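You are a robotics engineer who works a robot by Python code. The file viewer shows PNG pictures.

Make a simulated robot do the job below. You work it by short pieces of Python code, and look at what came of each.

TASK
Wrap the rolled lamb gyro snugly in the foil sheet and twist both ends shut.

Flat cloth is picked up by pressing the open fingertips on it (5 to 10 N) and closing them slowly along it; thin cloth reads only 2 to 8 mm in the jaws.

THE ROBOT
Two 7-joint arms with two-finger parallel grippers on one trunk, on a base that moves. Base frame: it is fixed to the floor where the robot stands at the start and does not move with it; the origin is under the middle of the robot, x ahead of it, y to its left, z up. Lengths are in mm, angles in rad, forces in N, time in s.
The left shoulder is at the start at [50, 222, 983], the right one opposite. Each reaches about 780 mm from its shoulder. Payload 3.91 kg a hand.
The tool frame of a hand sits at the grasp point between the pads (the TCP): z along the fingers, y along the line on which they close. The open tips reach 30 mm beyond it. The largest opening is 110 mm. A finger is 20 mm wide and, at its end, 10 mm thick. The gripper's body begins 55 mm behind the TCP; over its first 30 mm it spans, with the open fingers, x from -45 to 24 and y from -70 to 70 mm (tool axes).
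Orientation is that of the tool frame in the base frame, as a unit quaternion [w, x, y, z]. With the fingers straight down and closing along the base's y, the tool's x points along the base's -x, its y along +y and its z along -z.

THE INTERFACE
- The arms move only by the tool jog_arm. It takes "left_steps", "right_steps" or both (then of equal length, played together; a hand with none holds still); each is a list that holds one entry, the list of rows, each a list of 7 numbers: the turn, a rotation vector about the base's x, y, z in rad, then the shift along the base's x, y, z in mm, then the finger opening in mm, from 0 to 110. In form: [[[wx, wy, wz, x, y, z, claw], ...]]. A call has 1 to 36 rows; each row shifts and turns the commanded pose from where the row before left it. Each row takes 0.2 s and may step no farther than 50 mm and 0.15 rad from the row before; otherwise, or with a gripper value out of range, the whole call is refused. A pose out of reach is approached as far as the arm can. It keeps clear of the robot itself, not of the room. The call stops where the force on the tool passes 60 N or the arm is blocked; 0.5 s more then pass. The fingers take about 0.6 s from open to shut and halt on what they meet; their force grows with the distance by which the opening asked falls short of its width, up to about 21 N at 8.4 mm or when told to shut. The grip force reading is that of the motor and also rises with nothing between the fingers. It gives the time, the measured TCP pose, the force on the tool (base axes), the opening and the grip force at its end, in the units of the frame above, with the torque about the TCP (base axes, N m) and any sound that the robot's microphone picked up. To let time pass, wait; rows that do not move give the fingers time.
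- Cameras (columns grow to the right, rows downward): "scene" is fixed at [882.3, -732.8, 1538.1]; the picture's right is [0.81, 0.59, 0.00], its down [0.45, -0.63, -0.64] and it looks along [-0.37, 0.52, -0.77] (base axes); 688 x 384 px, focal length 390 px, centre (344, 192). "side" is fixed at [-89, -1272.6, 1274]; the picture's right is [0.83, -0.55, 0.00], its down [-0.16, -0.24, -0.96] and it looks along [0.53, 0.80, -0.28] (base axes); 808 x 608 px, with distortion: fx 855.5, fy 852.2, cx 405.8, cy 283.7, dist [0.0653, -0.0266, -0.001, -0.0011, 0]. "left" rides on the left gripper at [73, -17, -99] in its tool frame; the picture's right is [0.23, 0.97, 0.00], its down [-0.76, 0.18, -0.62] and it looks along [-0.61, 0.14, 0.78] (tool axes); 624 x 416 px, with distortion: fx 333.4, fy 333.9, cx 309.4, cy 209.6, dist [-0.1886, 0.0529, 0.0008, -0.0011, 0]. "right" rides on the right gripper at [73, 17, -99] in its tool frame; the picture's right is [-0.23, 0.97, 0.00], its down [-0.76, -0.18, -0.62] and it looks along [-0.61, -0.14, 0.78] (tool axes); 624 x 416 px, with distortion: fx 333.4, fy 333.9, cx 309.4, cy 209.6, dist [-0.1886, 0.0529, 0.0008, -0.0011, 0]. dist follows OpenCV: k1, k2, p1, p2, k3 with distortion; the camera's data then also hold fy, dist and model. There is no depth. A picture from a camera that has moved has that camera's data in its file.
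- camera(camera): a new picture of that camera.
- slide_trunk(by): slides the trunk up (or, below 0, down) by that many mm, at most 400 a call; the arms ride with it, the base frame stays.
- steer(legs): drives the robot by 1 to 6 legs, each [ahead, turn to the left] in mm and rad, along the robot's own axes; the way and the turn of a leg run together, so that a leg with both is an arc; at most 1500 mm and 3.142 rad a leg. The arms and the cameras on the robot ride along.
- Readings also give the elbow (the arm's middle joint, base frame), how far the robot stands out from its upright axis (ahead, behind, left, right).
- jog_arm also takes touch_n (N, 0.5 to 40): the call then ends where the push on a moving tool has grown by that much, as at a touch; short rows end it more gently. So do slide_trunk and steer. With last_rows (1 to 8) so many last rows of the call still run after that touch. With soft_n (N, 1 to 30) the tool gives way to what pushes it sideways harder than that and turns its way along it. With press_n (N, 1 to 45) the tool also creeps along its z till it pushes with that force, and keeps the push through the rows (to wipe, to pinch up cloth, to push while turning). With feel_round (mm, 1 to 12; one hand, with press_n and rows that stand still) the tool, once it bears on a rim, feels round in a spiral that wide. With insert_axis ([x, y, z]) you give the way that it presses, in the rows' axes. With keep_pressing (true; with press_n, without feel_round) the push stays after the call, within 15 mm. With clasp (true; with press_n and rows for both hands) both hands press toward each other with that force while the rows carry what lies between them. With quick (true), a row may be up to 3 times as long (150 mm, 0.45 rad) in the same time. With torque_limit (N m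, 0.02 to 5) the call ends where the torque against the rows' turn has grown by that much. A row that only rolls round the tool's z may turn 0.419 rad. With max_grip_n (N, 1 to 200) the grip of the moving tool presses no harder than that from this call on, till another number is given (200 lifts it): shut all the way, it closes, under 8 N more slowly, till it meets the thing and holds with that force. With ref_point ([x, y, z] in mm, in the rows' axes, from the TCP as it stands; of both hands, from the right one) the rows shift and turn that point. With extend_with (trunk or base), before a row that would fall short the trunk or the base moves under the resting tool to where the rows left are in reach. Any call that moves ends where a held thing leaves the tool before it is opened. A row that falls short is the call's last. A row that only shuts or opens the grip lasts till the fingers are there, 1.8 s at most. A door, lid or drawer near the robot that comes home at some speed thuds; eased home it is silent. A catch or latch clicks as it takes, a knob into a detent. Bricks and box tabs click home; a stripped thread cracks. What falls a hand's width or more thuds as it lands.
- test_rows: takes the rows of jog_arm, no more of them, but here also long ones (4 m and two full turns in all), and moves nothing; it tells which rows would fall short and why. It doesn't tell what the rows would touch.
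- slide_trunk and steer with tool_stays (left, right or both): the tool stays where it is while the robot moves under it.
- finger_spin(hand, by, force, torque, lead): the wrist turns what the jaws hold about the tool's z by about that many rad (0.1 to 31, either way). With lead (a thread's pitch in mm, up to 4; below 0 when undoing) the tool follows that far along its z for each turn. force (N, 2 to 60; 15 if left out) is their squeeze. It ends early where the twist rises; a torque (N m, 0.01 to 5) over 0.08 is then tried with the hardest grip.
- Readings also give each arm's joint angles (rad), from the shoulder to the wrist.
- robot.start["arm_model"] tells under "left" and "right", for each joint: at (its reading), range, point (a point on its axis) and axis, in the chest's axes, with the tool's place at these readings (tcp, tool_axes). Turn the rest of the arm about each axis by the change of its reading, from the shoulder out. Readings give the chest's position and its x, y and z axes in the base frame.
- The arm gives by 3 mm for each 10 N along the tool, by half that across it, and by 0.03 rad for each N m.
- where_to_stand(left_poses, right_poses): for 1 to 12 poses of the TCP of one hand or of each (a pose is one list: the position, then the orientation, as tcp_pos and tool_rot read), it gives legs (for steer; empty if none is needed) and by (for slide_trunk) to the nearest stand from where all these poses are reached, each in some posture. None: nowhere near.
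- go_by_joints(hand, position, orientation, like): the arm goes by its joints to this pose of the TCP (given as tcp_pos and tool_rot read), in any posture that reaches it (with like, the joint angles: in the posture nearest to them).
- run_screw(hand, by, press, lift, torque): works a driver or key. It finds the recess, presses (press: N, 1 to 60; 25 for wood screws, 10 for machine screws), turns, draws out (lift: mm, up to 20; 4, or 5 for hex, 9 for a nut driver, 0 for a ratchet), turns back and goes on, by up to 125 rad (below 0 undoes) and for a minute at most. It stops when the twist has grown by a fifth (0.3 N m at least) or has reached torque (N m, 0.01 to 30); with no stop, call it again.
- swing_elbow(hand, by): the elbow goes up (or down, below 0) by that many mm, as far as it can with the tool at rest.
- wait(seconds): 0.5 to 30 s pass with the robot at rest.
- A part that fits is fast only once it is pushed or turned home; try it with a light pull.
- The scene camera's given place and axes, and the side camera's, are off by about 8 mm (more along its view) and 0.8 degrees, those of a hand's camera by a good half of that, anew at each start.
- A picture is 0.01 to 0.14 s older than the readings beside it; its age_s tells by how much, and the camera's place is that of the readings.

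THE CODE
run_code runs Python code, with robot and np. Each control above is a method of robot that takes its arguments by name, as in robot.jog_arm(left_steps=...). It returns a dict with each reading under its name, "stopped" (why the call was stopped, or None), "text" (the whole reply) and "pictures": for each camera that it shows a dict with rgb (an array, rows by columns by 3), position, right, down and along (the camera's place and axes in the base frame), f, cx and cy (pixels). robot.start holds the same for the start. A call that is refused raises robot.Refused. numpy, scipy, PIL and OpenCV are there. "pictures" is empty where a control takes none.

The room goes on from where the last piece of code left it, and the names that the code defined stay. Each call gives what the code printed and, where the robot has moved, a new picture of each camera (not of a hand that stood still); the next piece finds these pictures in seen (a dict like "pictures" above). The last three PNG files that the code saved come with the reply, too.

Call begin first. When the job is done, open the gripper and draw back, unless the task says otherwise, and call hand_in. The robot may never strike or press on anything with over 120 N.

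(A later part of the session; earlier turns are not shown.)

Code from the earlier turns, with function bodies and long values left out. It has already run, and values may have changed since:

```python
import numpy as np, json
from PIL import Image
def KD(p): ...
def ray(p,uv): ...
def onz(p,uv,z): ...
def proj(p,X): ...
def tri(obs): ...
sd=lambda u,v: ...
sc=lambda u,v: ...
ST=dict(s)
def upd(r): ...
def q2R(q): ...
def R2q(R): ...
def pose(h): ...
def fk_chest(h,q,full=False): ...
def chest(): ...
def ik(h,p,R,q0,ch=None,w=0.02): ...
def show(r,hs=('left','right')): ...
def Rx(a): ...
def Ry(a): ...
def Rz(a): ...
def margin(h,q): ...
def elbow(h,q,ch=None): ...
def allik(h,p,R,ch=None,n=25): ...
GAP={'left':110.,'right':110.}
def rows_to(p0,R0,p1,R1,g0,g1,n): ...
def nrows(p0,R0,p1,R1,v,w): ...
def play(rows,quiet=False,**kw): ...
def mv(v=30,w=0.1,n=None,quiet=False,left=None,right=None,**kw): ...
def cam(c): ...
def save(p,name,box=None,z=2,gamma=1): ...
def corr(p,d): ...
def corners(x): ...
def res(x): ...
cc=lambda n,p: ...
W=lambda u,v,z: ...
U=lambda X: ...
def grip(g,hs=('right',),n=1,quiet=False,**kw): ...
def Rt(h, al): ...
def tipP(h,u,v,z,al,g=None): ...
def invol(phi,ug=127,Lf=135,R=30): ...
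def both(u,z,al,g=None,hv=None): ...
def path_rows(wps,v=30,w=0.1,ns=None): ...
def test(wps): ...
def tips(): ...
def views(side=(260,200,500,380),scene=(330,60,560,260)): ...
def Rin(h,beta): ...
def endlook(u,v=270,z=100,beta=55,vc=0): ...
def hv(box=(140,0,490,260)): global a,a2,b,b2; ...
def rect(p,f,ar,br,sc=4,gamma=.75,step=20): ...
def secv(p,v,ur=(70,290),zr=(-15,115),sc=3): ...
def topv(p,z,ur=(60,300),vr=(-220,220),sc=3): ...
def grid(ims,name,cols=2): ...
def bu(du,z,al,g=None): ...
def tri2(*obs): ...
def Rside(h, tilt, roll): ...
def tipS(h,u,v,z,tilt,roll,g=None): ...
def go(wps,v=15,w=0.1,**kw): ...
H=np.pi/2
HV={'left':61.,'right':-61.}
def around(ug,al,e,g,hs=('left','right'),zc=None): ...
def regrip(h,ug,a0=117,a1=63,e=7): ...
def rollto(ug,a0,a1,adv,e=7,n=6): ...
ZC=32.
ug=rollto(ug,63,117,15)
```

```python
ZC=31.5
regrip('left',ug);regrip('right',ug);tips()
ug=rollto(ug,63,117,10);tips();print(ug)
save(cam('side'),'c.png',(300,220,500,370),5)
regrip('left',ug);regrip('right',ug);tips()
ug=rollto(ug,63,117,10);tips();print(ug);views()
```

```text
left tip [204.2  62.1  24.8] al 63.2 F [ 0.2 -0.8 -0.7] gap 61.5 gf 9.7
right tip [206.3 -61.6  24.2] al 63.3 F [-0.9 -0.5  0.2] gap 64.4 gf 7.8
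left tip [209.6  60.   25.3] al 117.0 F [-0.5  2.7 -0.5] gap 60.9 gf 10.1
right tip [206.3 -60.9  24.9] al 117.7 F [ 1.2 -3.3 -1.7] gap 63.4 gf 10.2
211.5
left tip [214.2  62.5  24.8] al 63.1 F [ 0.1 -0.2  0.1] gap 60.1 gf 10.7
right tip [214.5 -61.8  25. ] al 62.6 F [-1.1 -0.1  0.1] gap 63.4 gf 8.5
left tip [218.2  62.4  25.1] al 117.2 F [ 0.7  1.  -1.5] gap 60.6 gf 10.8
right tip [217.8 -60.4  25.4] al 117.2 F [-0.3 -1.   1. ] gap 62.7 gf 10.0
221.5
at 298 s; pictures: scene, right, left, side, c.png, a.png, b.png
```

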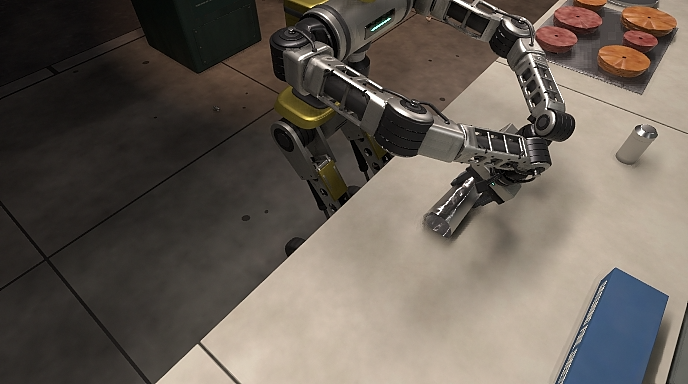

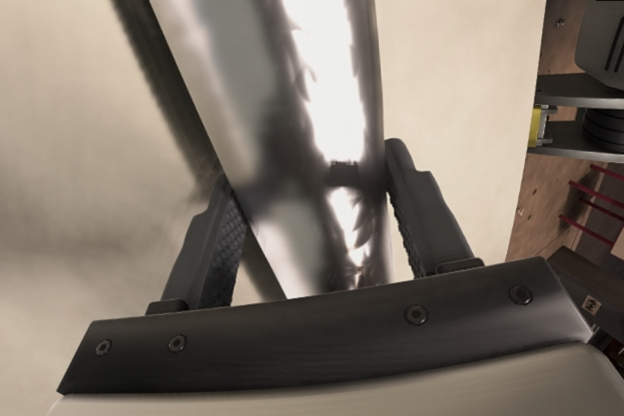

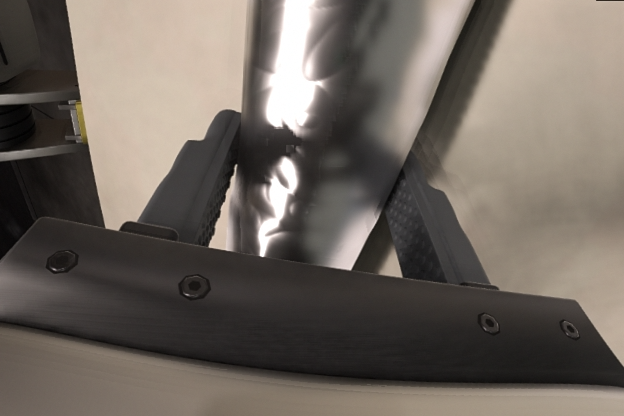

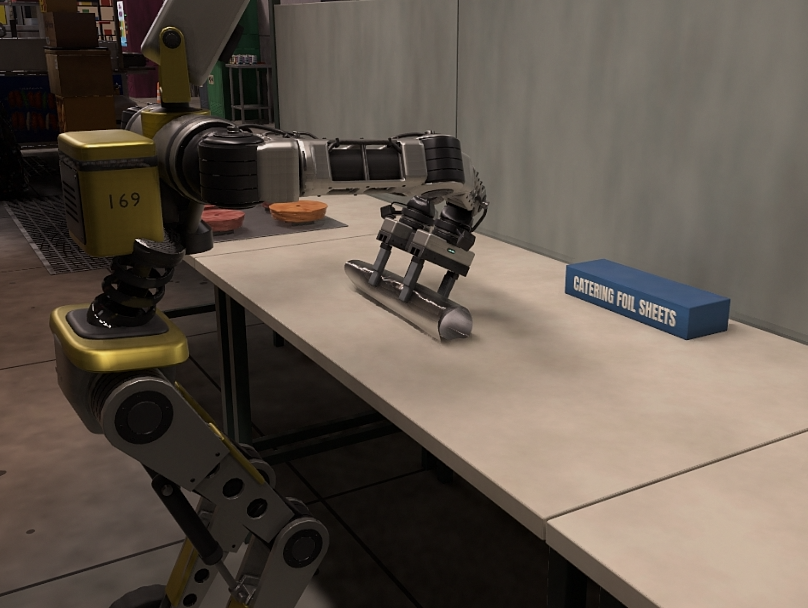

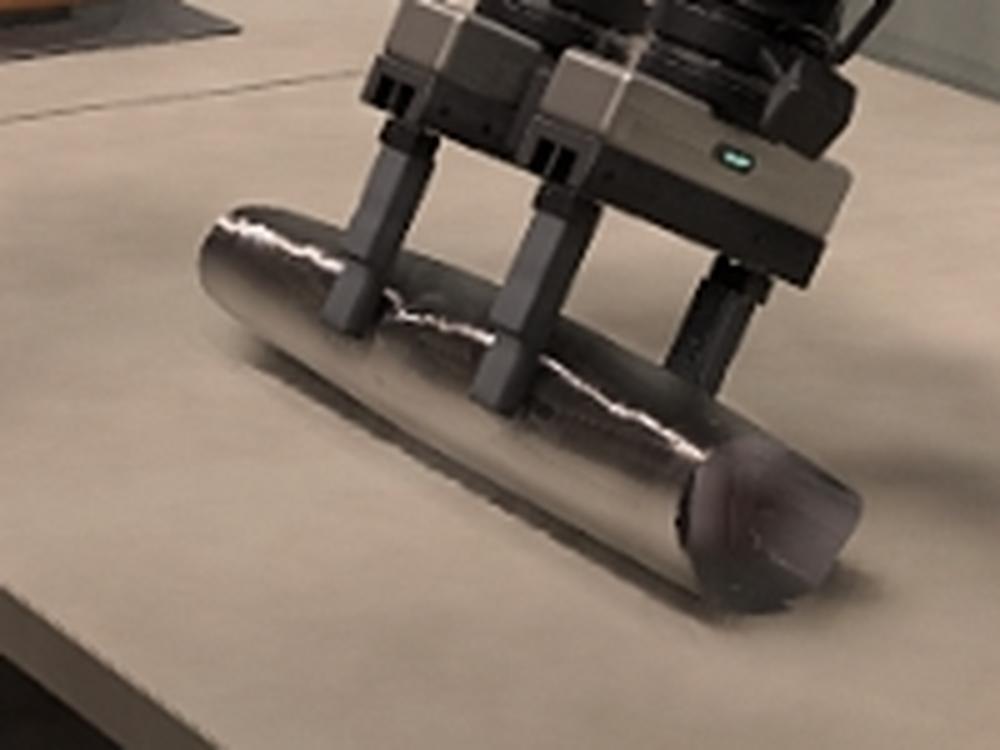

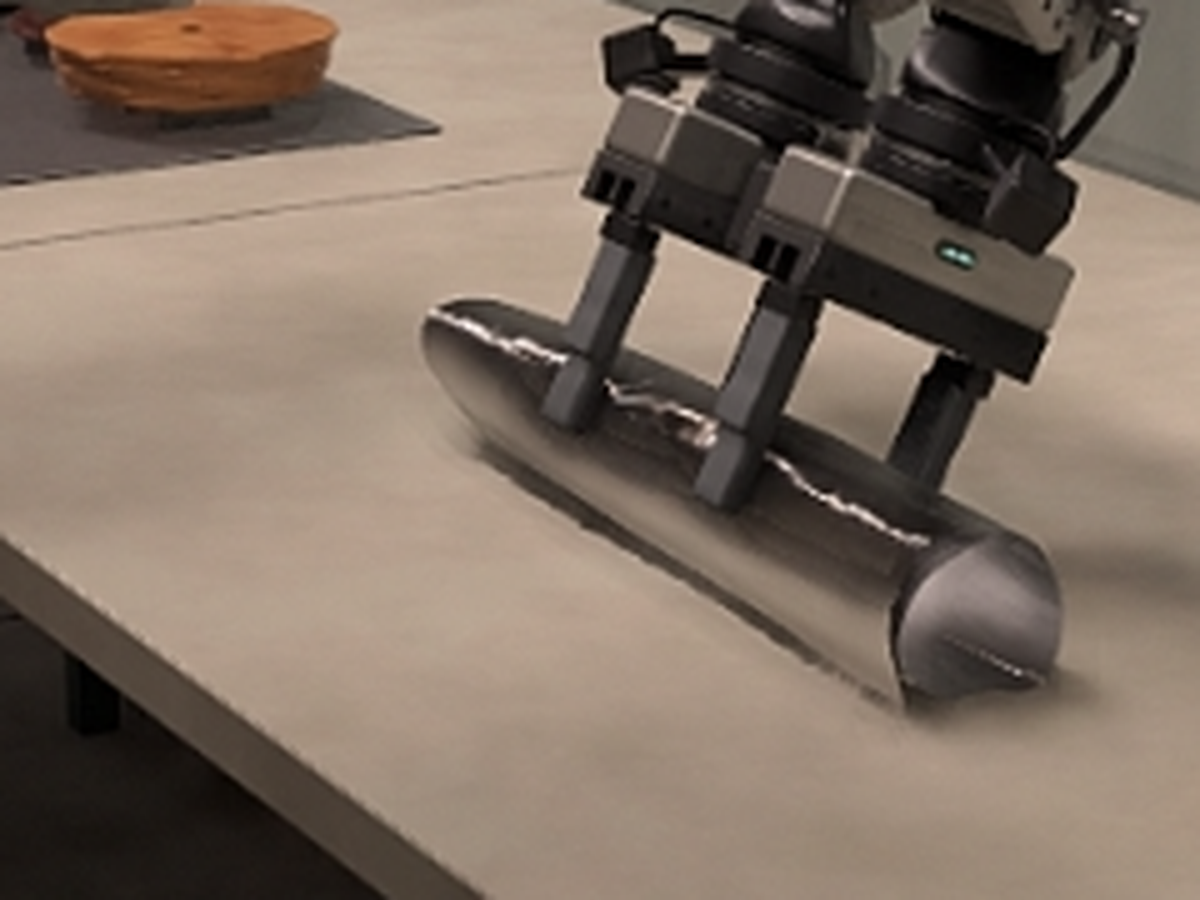

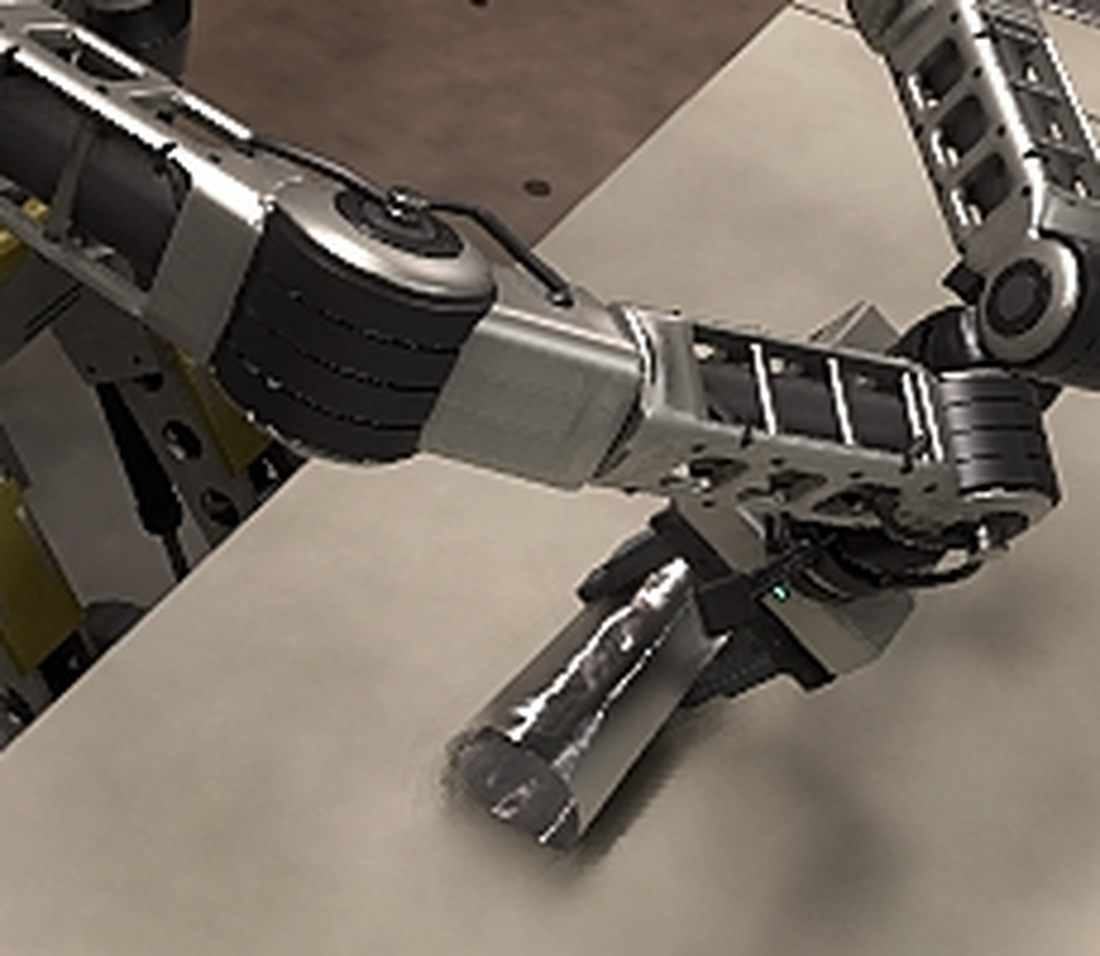

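```python
regrip('left',ug);regrip('right',ug);tips()
ug=rollto(ug,63,103,-10,n=4);tips();print(ug)
save(cam('side'),'c.png',(300,220,500,370),5)
GAP['right']=63;grip(76,('right',),n=2,quiet=True)
go([{'right':tipP('right',ug,-65,85,H,84)},{'right':(W(ug,-220,170),Rin('right',15),110)}],v=15)
b0=cc('right',cam('right'))
go([{'right':(W(ug+5,-275,76),Rin('right',62),110)}],v=15)
b2=cc('right',cam('right'))
grid([secv(b2,-187,sc=5,ur=(ug-70,ug+70),zr=(-15,100)),secv(b2,-80,sc=5,ur=(ug-70,ug+70),zr=(-15,100)),topv(b0,32,(ug-60,ug+60),(-220,-40),4)],'a.png')
```

```text
left tip [224.3  62.9  25.2] al 63.2 F [ 1.2  0.7 -0.2] gap 60.8 gf 9.5
right tip [223.8 -61.4  24.5] al 63.5 F [-0.8  0.1  0.8] gap 63.7 gf 7.8
left tip [210.   60.6  25.1] al 103.1 F [ 1.5  4.2 -1.6] gap 61.2 gf 10.8
right tip [210.1 -61.   24.6] al 102.7 F [-0.2 -4.9 -0.3] gap 64.3 gf 9.6
211.5
at 320 s; pictures: scene, right, left, side, c.png, a.png
```

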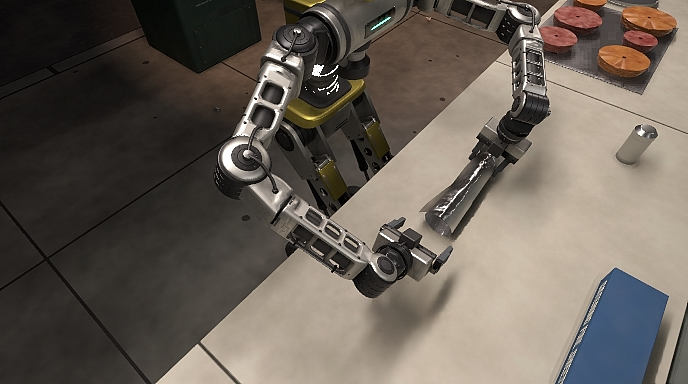

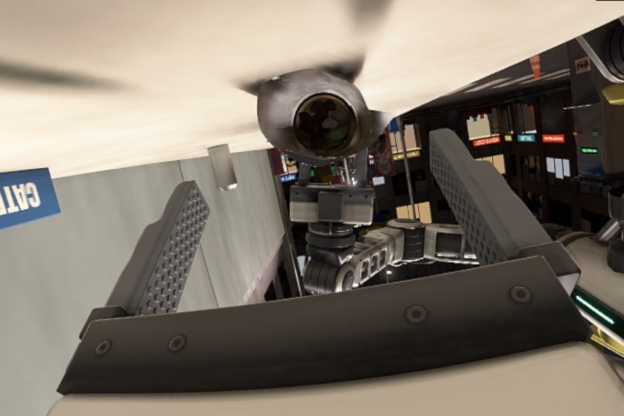

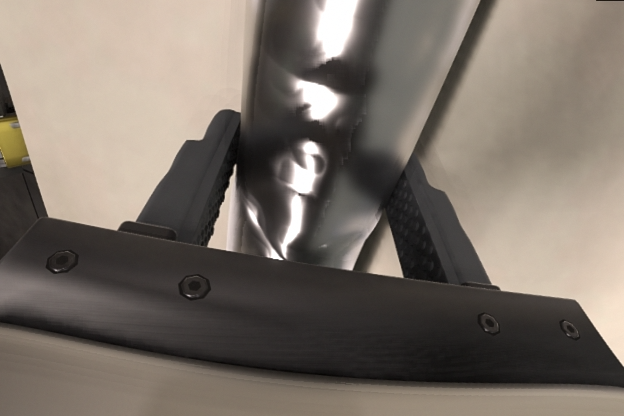

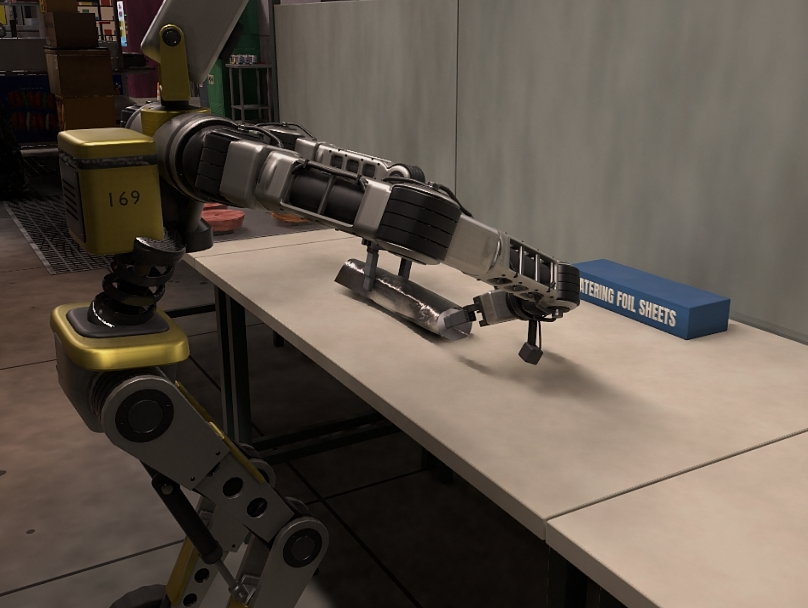

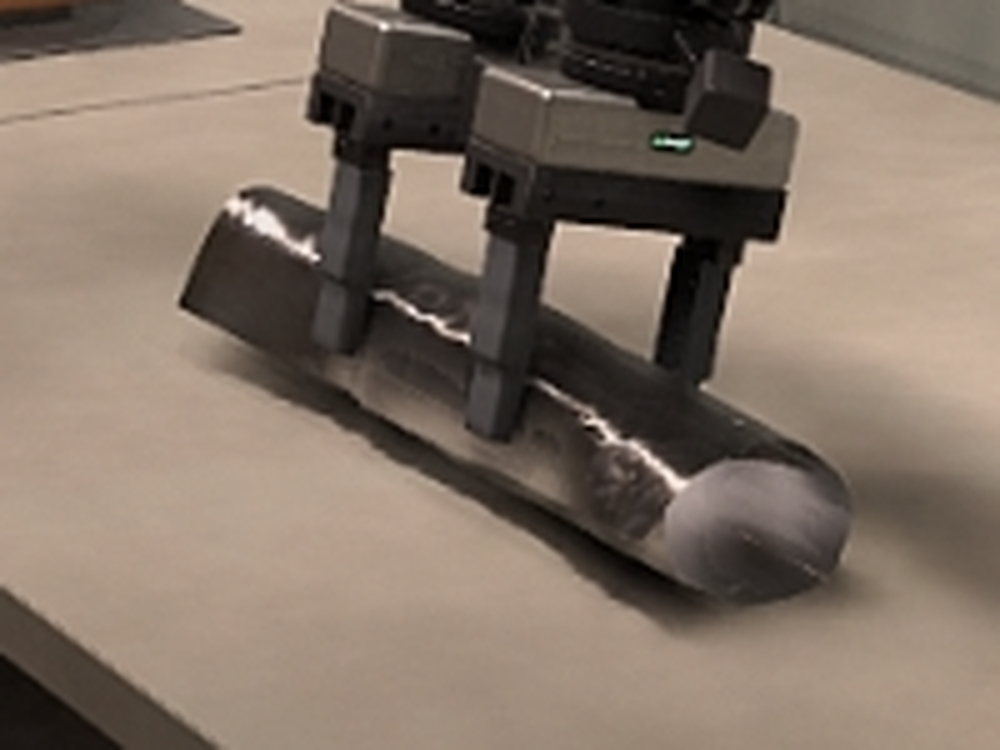

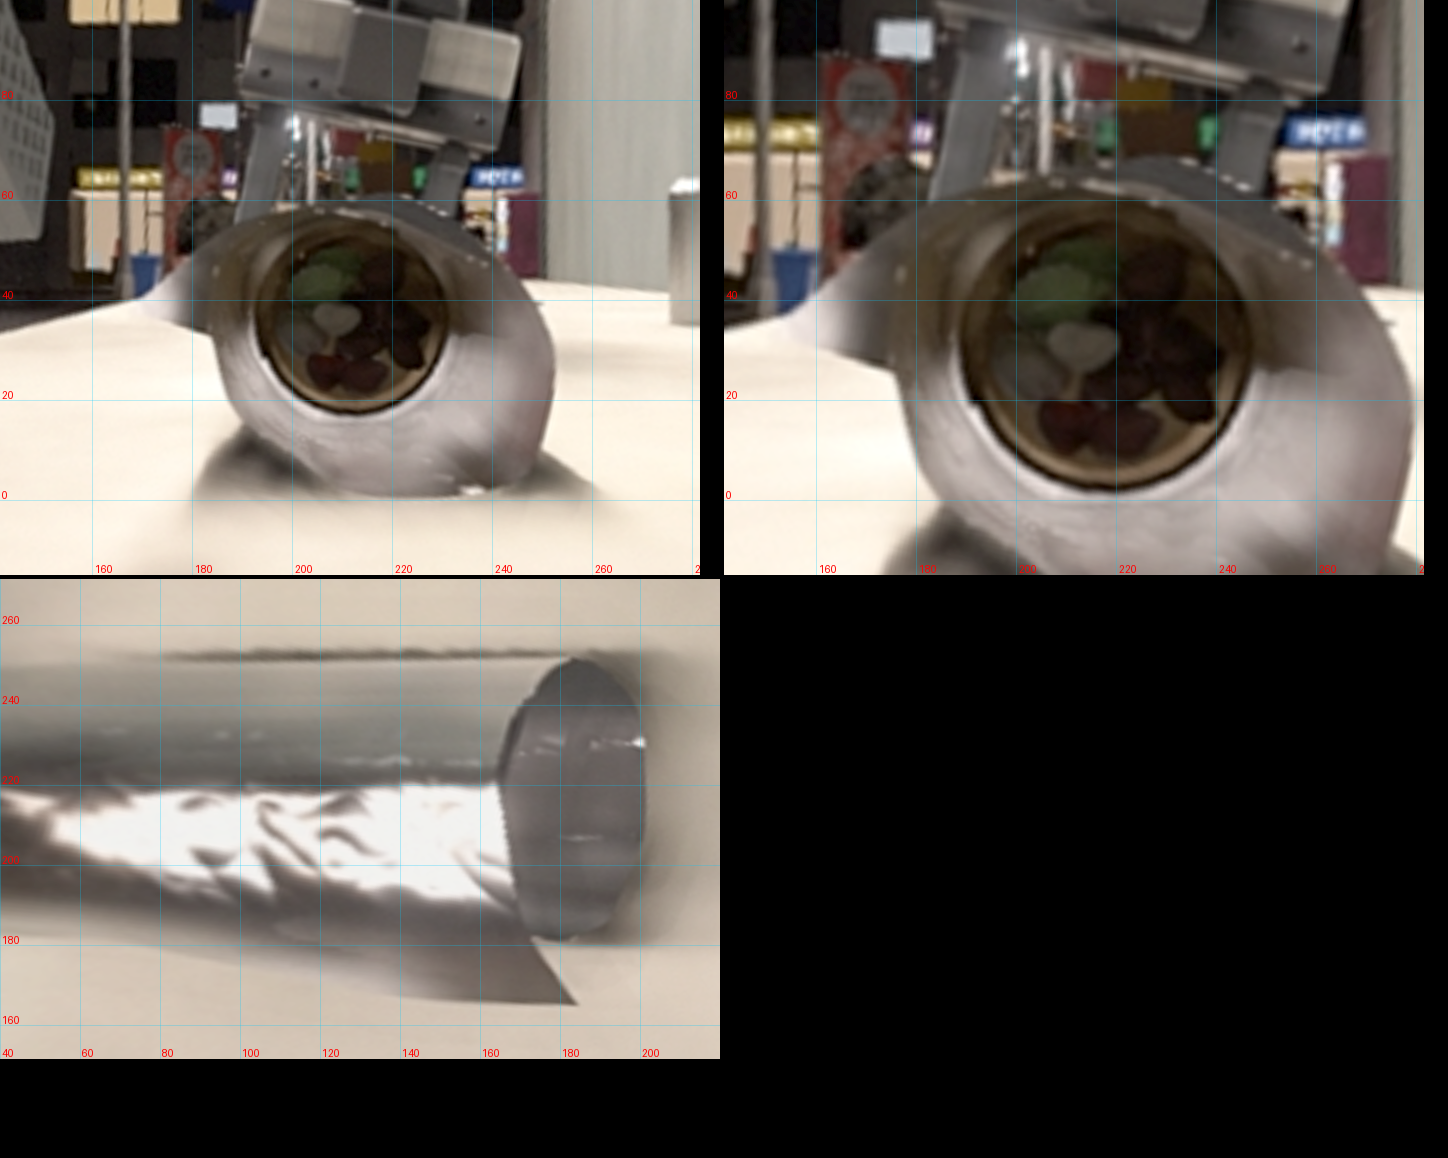

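```python
GAP['left']=61;grip(88,('left',),n=4,quiet=True)
go([{'left':tipP('left',212,60,30,H,92)},{'left':tipP('left',214,2,30,H,92)}],v=10)
b3=cc('right',cam('right'))
go([{'left':tipP('left',214.5,2,9,H,86)}],v=5)
grip(66,('left',),n=4,quiet=True);grip(0,('left',),quiet=True,max_grip_n=15);upd(robot.wait(seconds=0.6));tips()
b4=cc('right',cam('right'))
go([{'left':tipP('left',214.5,2,24,H)}],v=2);upd(robot.wait(seconds=0.6));tips()
b5=cc('right',cam('right'))
upd(robot.wait(seconds=4));tips()
b6=cc('right',cam('right'))
grid([secv(x,-80,sc=4,ur=(145,285),zr=(-15,100)) for x in(b3,b4,b5,b6)],'a.png')
```

```text
left tip [2.15e+02 1.00e-01 8.10e+00] al 90.0 F [-0.   0.5  0.3] gap 61.7 gf 12.8
right tip [ 218.7 -246.6   61.9] al 89.4 F [-0.2  0.2  0.1] gap 107.3 gf 0.0
left tip [214.4   2.9  23.2] al 90.0 F [ 0.   0.9 -3. ] gap 61.6 gf 12.5
right tip [ 218.8 -246.6   61.8] al 89.4 F [ 0.1 -0.2 -0.7] gap 107.3 gf 0.1
left tip [214.4   2.9  23.2] al 90.0 F [ 0.5  0.4 -3.3] gap 61.6 gf 12.6
right tip [ 218.8 -246.6   61.8] al 89.4 F [-0.1  0.4  1.3] gap 107.3 gf 0.0
at 335 s; pictures: scene, left, side, a.png
```

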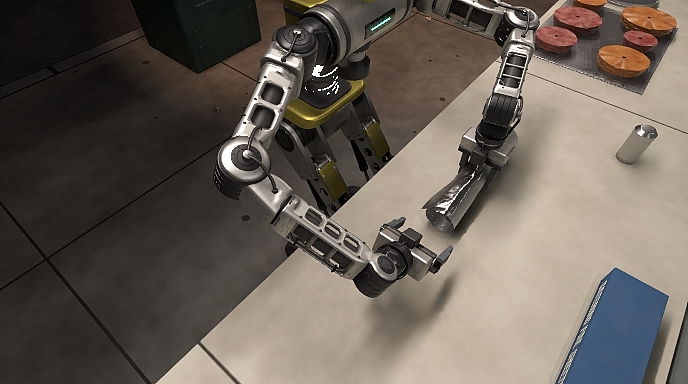

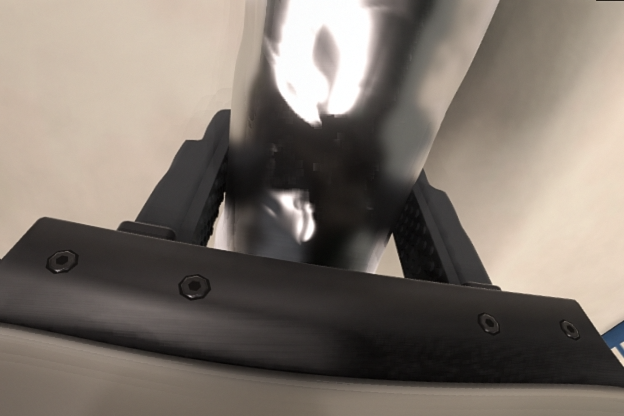

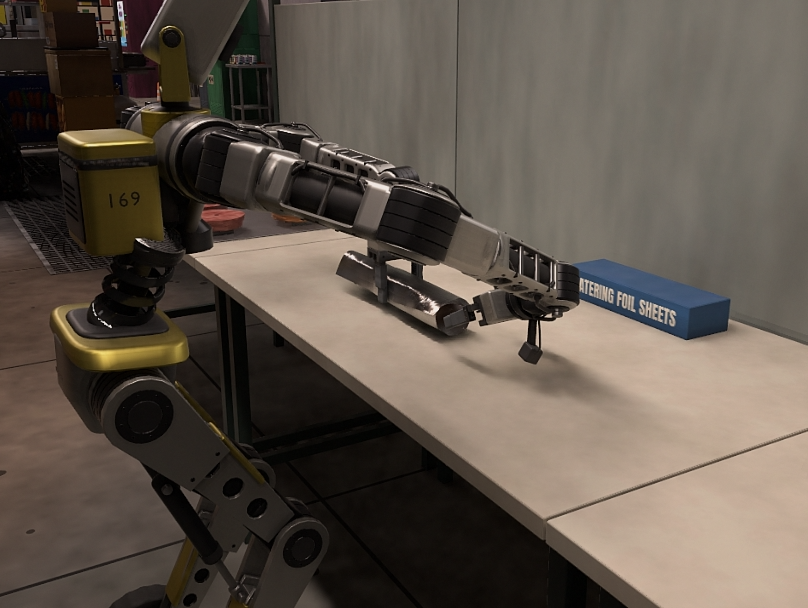

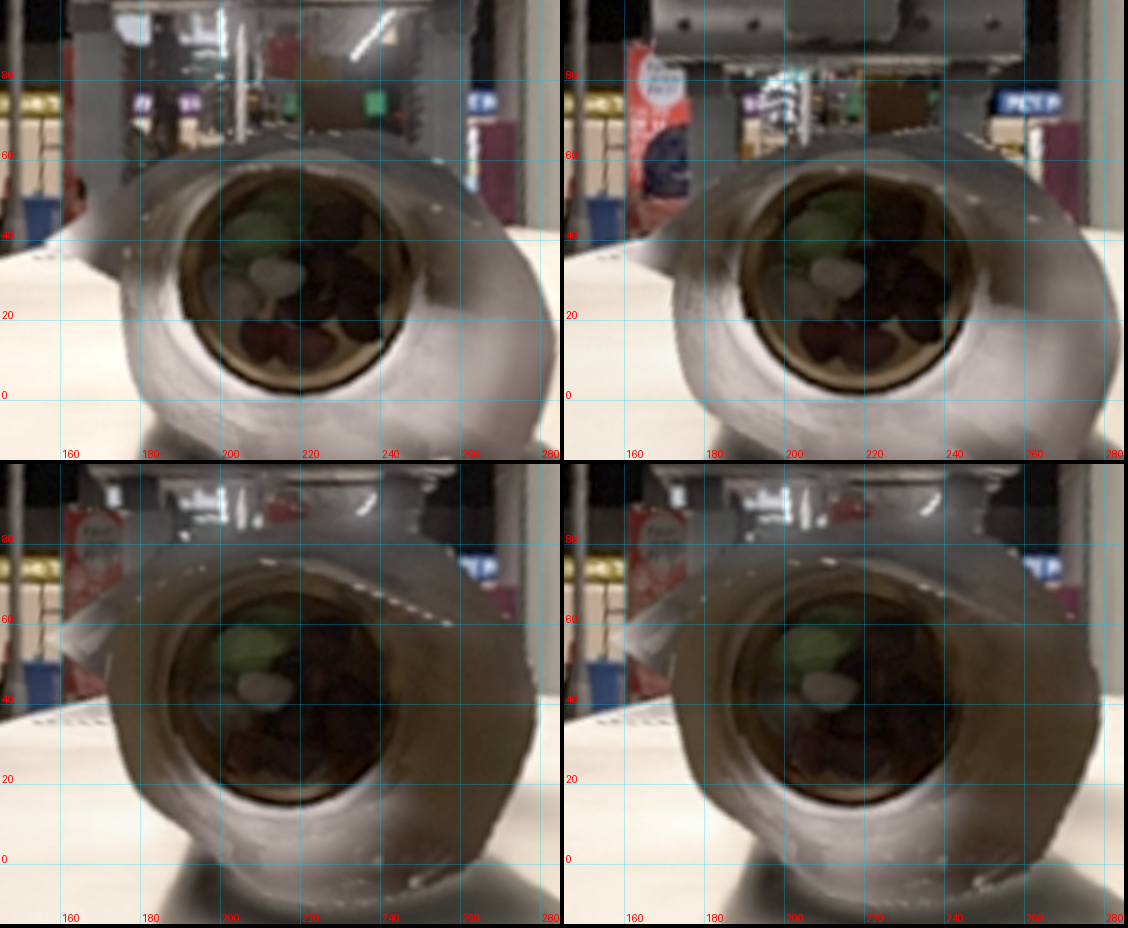

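```python
go([{'right':(W(215,-330,140),Rin('right',62),110)}],v=20)
HV={'left':2.,'right':-2.}
go([around(214,90,21,0,('left',),zc=70),around(205,72,21,0,('left',),zc=100),around(200,55,21,0,('left',),zc=130)],v=5,w=0.04);upd(robot.wait(seconds=0.6));tips()
print(ST['left_joint angles'],ST['right_joint angles'])
p,R,_=tipS('right',200,-120,130,0,0)
for q in allik('right',p,R,n=40)[:14]: print('  ',q.round(2),round(margin('right',q),2),U(elbow('right',q)))
```

```text
left tip [211.3   3.4 113.2] al 55.0 F [ 0.1  0.2 -3.3] gap 61.5 gf 12.6
right tip [ 215.5 -304.   126.5] al 90.8 F [-0.6  0.4  0.1] gap 107.3 gf 0.1
[1.613, 0.267, -1.737, 2.039, 0.941, -1.55, 0.241] [1.37, 1.271, -1.648, 1.337, 2.681, -1.382, -1.784]
   [ 0.29  0.69 -0.31  1.6   2.28 -1.3   0.11] 0.59 [ -81.1 -403.7  113.3]
   [ 0.24  0.49 -0.09  1.6   2.06 -1.47  0.23] 0.54 [ -84.  -359.2   81.7]
   [ 0.33  0.76 -0.42  1.6   2.37 -1.24  0.05] 0.49 [ -77.6 -419.4  129. ]
   [ 0.24  0.43 -0.02  1.6   2.   -1.53  0.26] 0.48 [ -83.3 -344.    74.1]
   [ 1.14  1.07 -1.67  1.6   0.06  1.03  2.59] 0.41 [ -20.6 -470.6  263. ]
   [ 0.37  0.82 -0.52  1.6   2.46 -1.2  -0.  ] 0.41 [ -73.7 -431.2  143.2]
   [ 1.1   1.07 -1.61  1.6   0.03  1.03  2.62] 0.39 [ -23.1 -470.7  258.6]
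   [ 0.24  0.32  0.09  1.6   1.89 -1.64  0.3 ] 0.37 [ -79.7 -314.2   63. ]
   [ 1.05  1.07 -1.55  1.6  -0.01  1.03  2.64] 0.36 [ -26.2 -470.8  252.9]
   [ 0.83  1.05 -1.25  1.6  -0.18  1.04  2.77] 0.23 [ -40.  -468.4  226.4]
   [ 0.27  0.17  0.24  1.6   1.75 -1.79  0.34] 0.22 [ -70.8 -273.5   55.1]
   [ 0.79  1.04 -1.19  1.6  -0.22  1.05  2.8 ] 0.2 [ -42.9 -467.3  220.5]
   [ 0.25  0.23  0.18  1.6  -1.34  1.73 -2.82] 0.19 [ -75.1 -290.3   57.4]
   [ 0.24  0.3   0.11  1.6  -1.27  1.66 -2.83] 0.17 [ -78.8 -308.4   61.4]
at 342 s; pictures: scene, right, left, side
```

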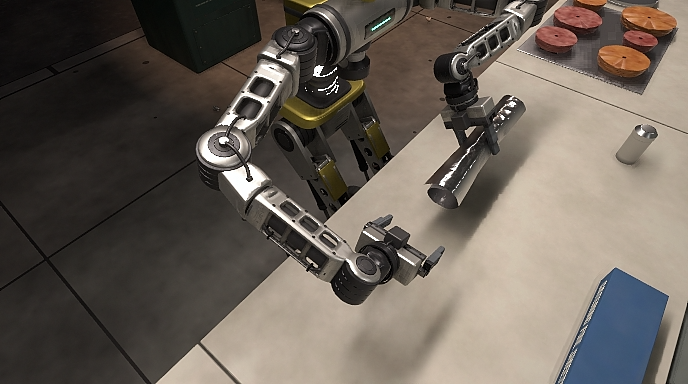

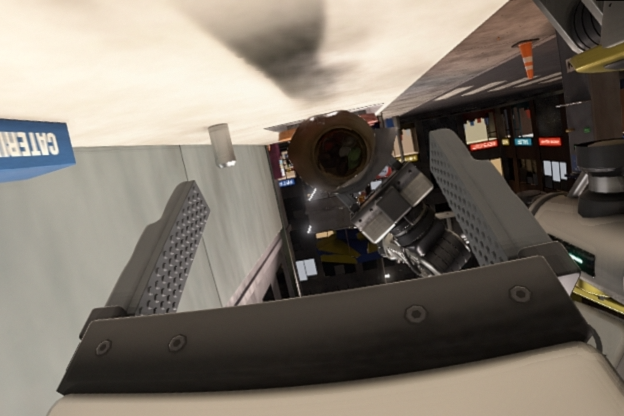

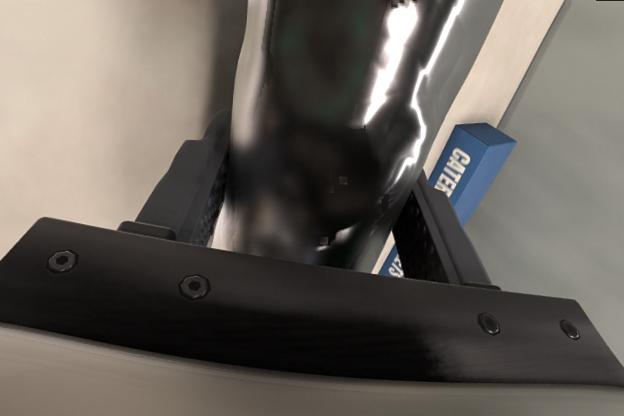

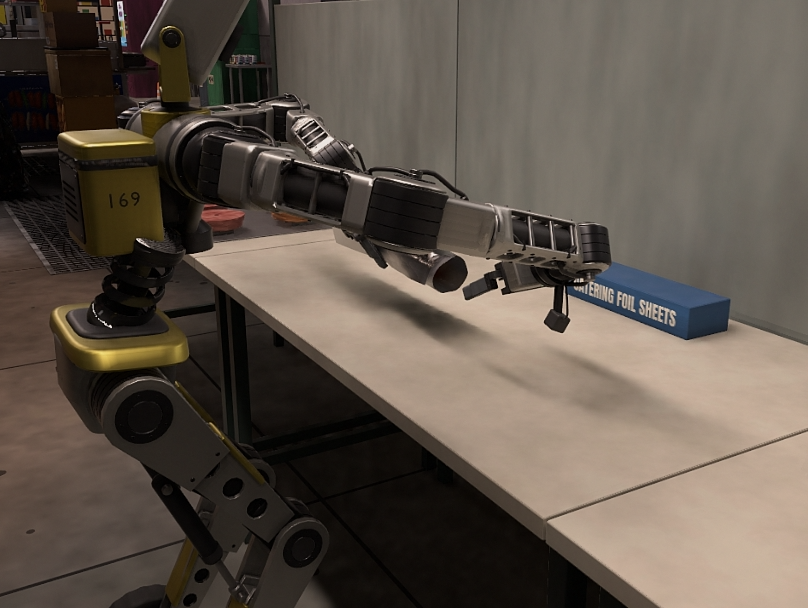

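```python
b2=cc('right',cam('right'))
grid([secv(b2,-185,sc=5,ur=(130,270),zr=(70,190)),secv(b2,-80,sc=5,ur=(130,270),zr=(70,190))],'a.png')
go([{'right':tipS('right',200,-250,150,25,-30,110)}],v=20)
show(robot.swing_elbow(hand='right',by=-110),('right',));print(U(ST['right_elbow']))
go([{'right':tipS('right',200,-230,135,0,0,110)}],v=20);print(ST['right_joint angles'],U(ST['right_elbow']))
test([{'right':tipS('right',200,-130,130,0,0)},{'right':tipS('right',200,-130,130,0,80)},{'right':tipS('right',200,-130,130,0,160)},{'right':tipS('right',200,-130,130,0,0)},{'right':tipS('right',200,-110,130,0,-160)}])
```

```text
t 347.2 stopped None
  right [718.0, -264.2, 922.9] [0.152, -0.194, 0.821, 0.515] F [0.2, 0.8, 0.0] T [0.02, 0.01, 0.04] gap 107.3 gf 0.1 q [0.456, 1.086, -0.351, 1.567, 2.248, -1.48, -0.325]
[ -84.9 -480.9  214.3]
[0.347, 0.923, -0.372, 1.379, 2.546, -1.499, -0.065] [ -84.7 -453.6  164.3]
every row is in reach
at 349 s; pictures: scene, right, side, a.png
```

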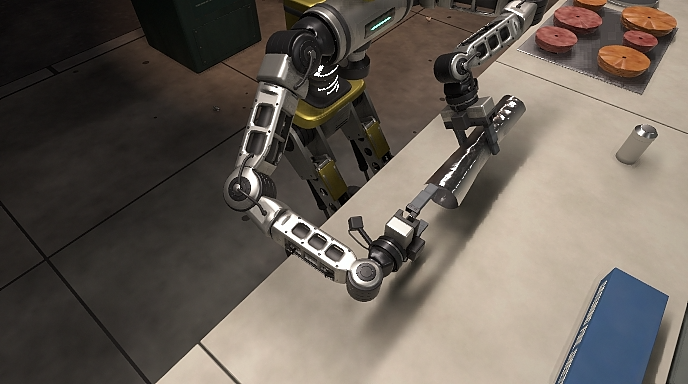

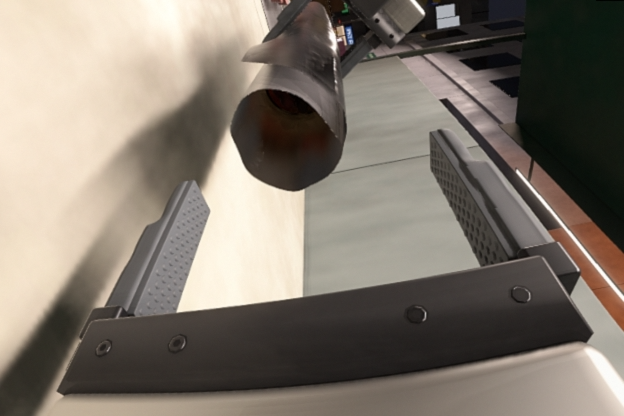

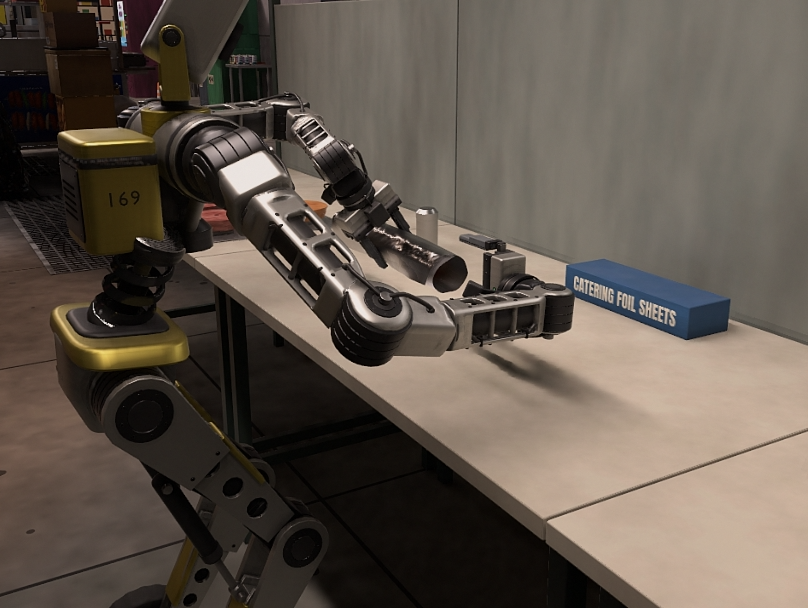

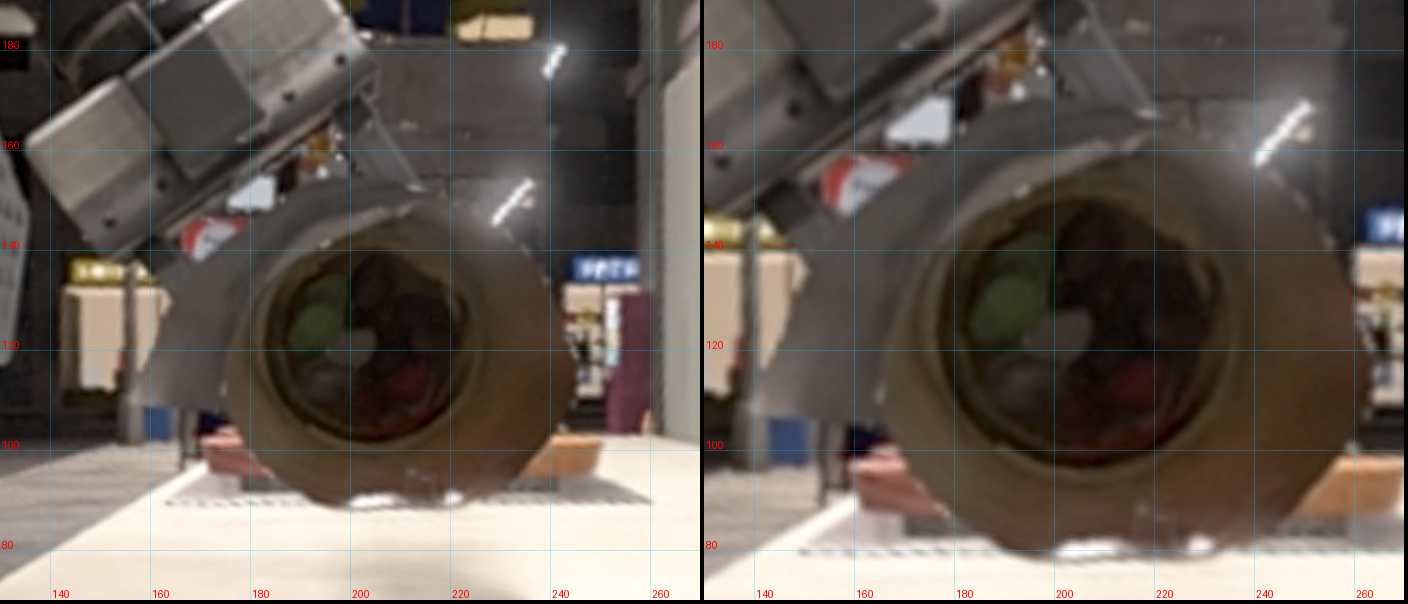

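```python
go([{'right':tipS('right',203,-215,120,0,80,110)}],v=15,w=0.14)
go([{'right':tipS('right',203,-128,120,0,80,110)}],v=8,touch_n=5)
go([{'right':tipS('right',207,-128,121,0,80,16)}],v=0.35,max_grip_n=200);tips()
def v3(h='right',side=(330,190,560,350),scene=(370,110,530,250)):
    ims=[]
    for c,box,g in(('side',side,.8),('scene',scene,.8),(h,(130,0,500,300),.7)):
        p=cam(c);im=Image.fromarray((255*(p['rgb']/255.)**g).astype(np.uint8)).crop(box);k=min(760/im.width,560/im.height)
        ims.append(im.resize((int(im.width*k),int(im.height*k)),Image.LANCZOS))
    return ims
grid(v3(),'a.png')
```

```text
left tip [211.2   3.4 113.1] al 55.2 F [-0.2 -1.  -3. ] gap 61.5 gf 12.3
right tip [ 206.1 -129.3  122. ] al -57.8 F [-0.   0.5 -0.1] gap 14.9 gf 1.0
at 359 s; pictures: scene, right, side, a.png
```

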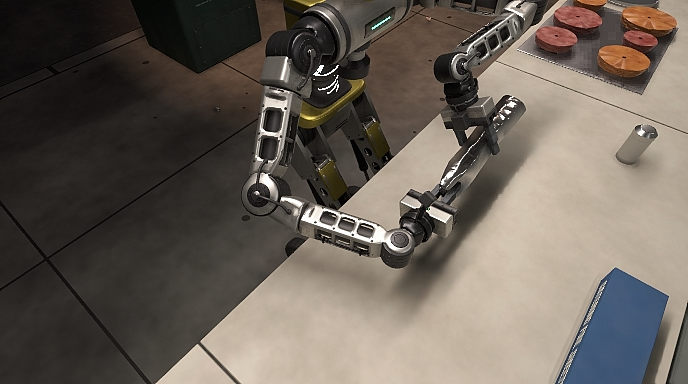

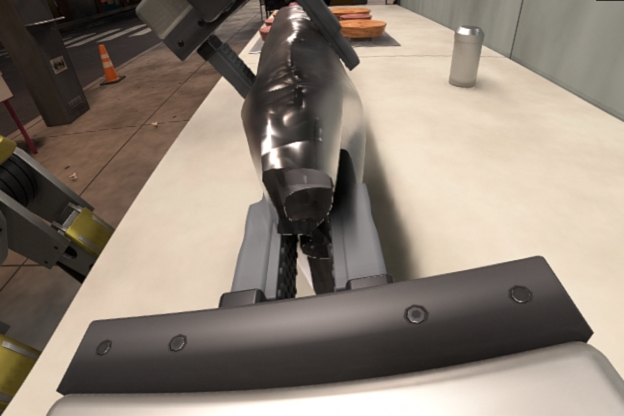

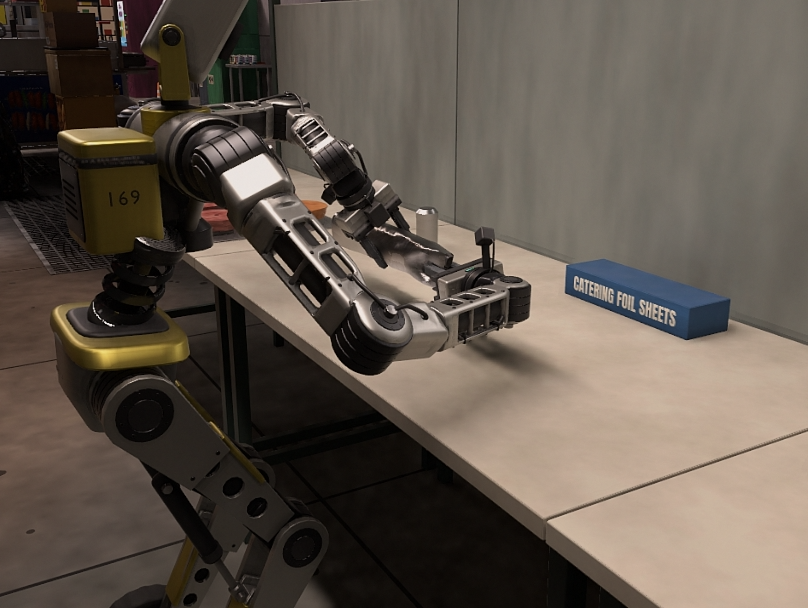

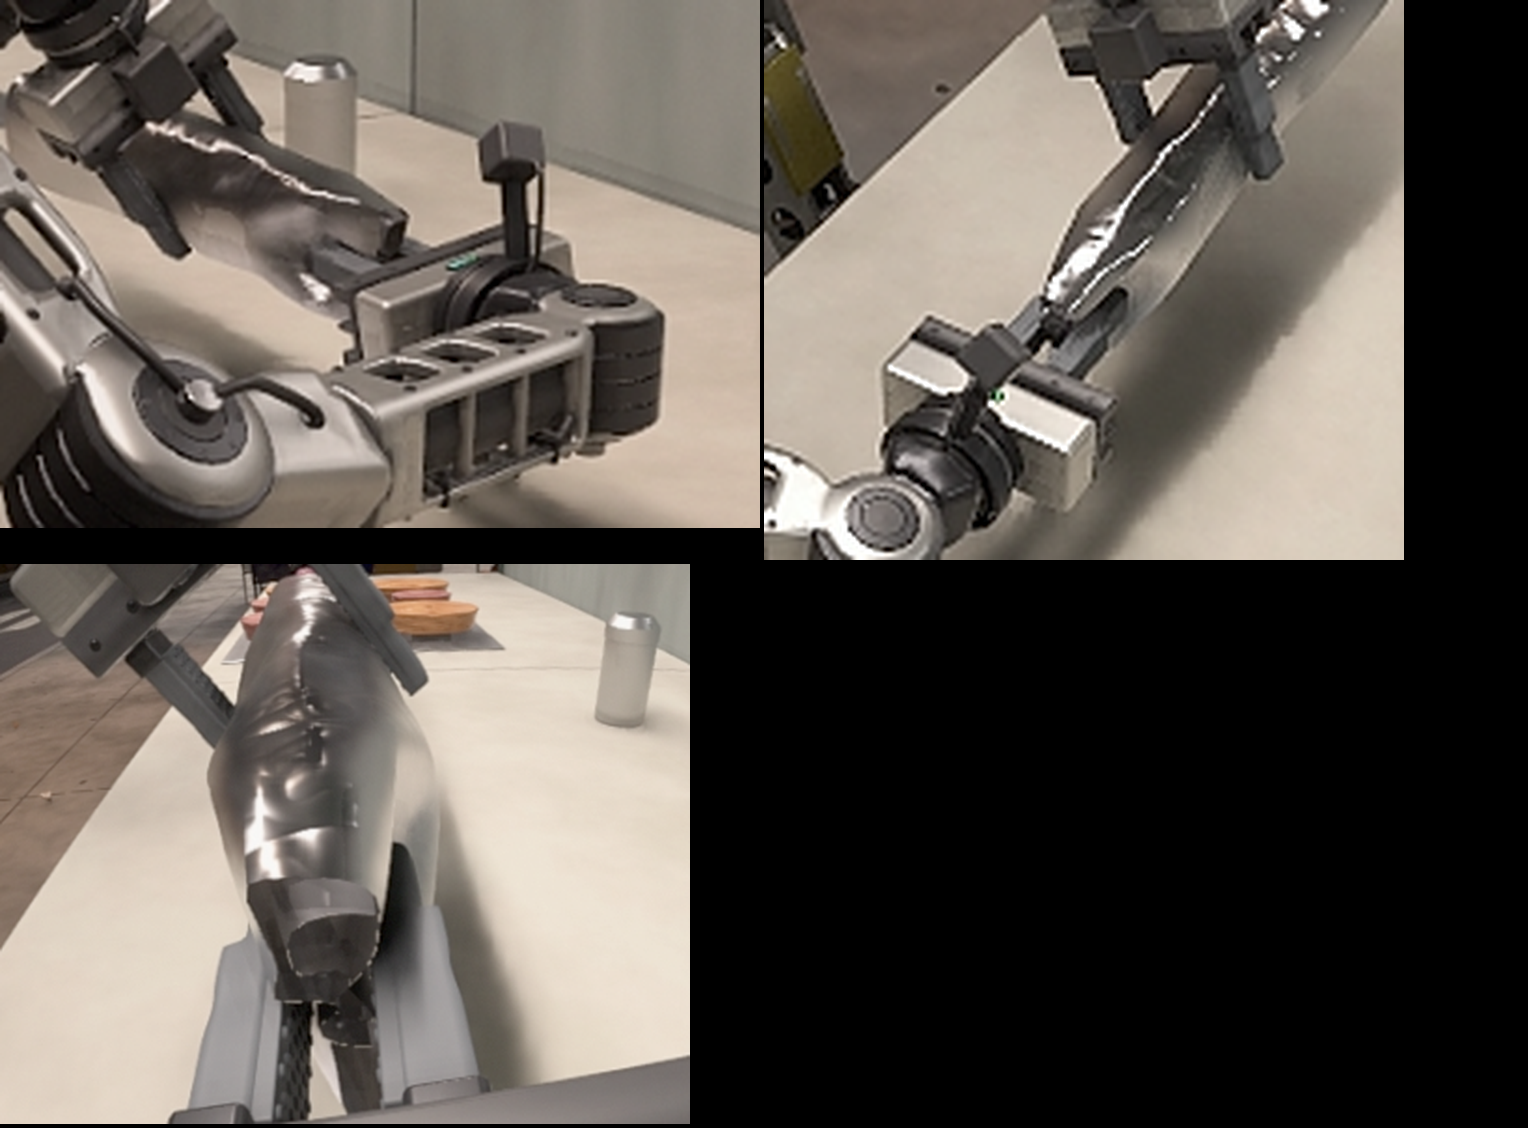

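```python
grip(110,('right',),n=5,quiet=True)
go([{'right':tipS('right',207,-128,121,0,-10,110)}],w=0.14)
i0=v3()
grip(18,('right',),n=14,quiet=True);tips()
i1=v3();grid([i0[2],i1[0],i1[1],i1[2]],'a.png')
```

```text
left tip [211.2   3.1 113.2] al 55.2 F [-0.4 -1.1 -3.5] gap 61.5 gf 12.2
right tip [ 205.8 -127.8  121.2] al -25.7 F [-1.   0.3  0.8] gap 17.5 gf 0.6
at 368 s; pictures: scene, right, side, a.png
```

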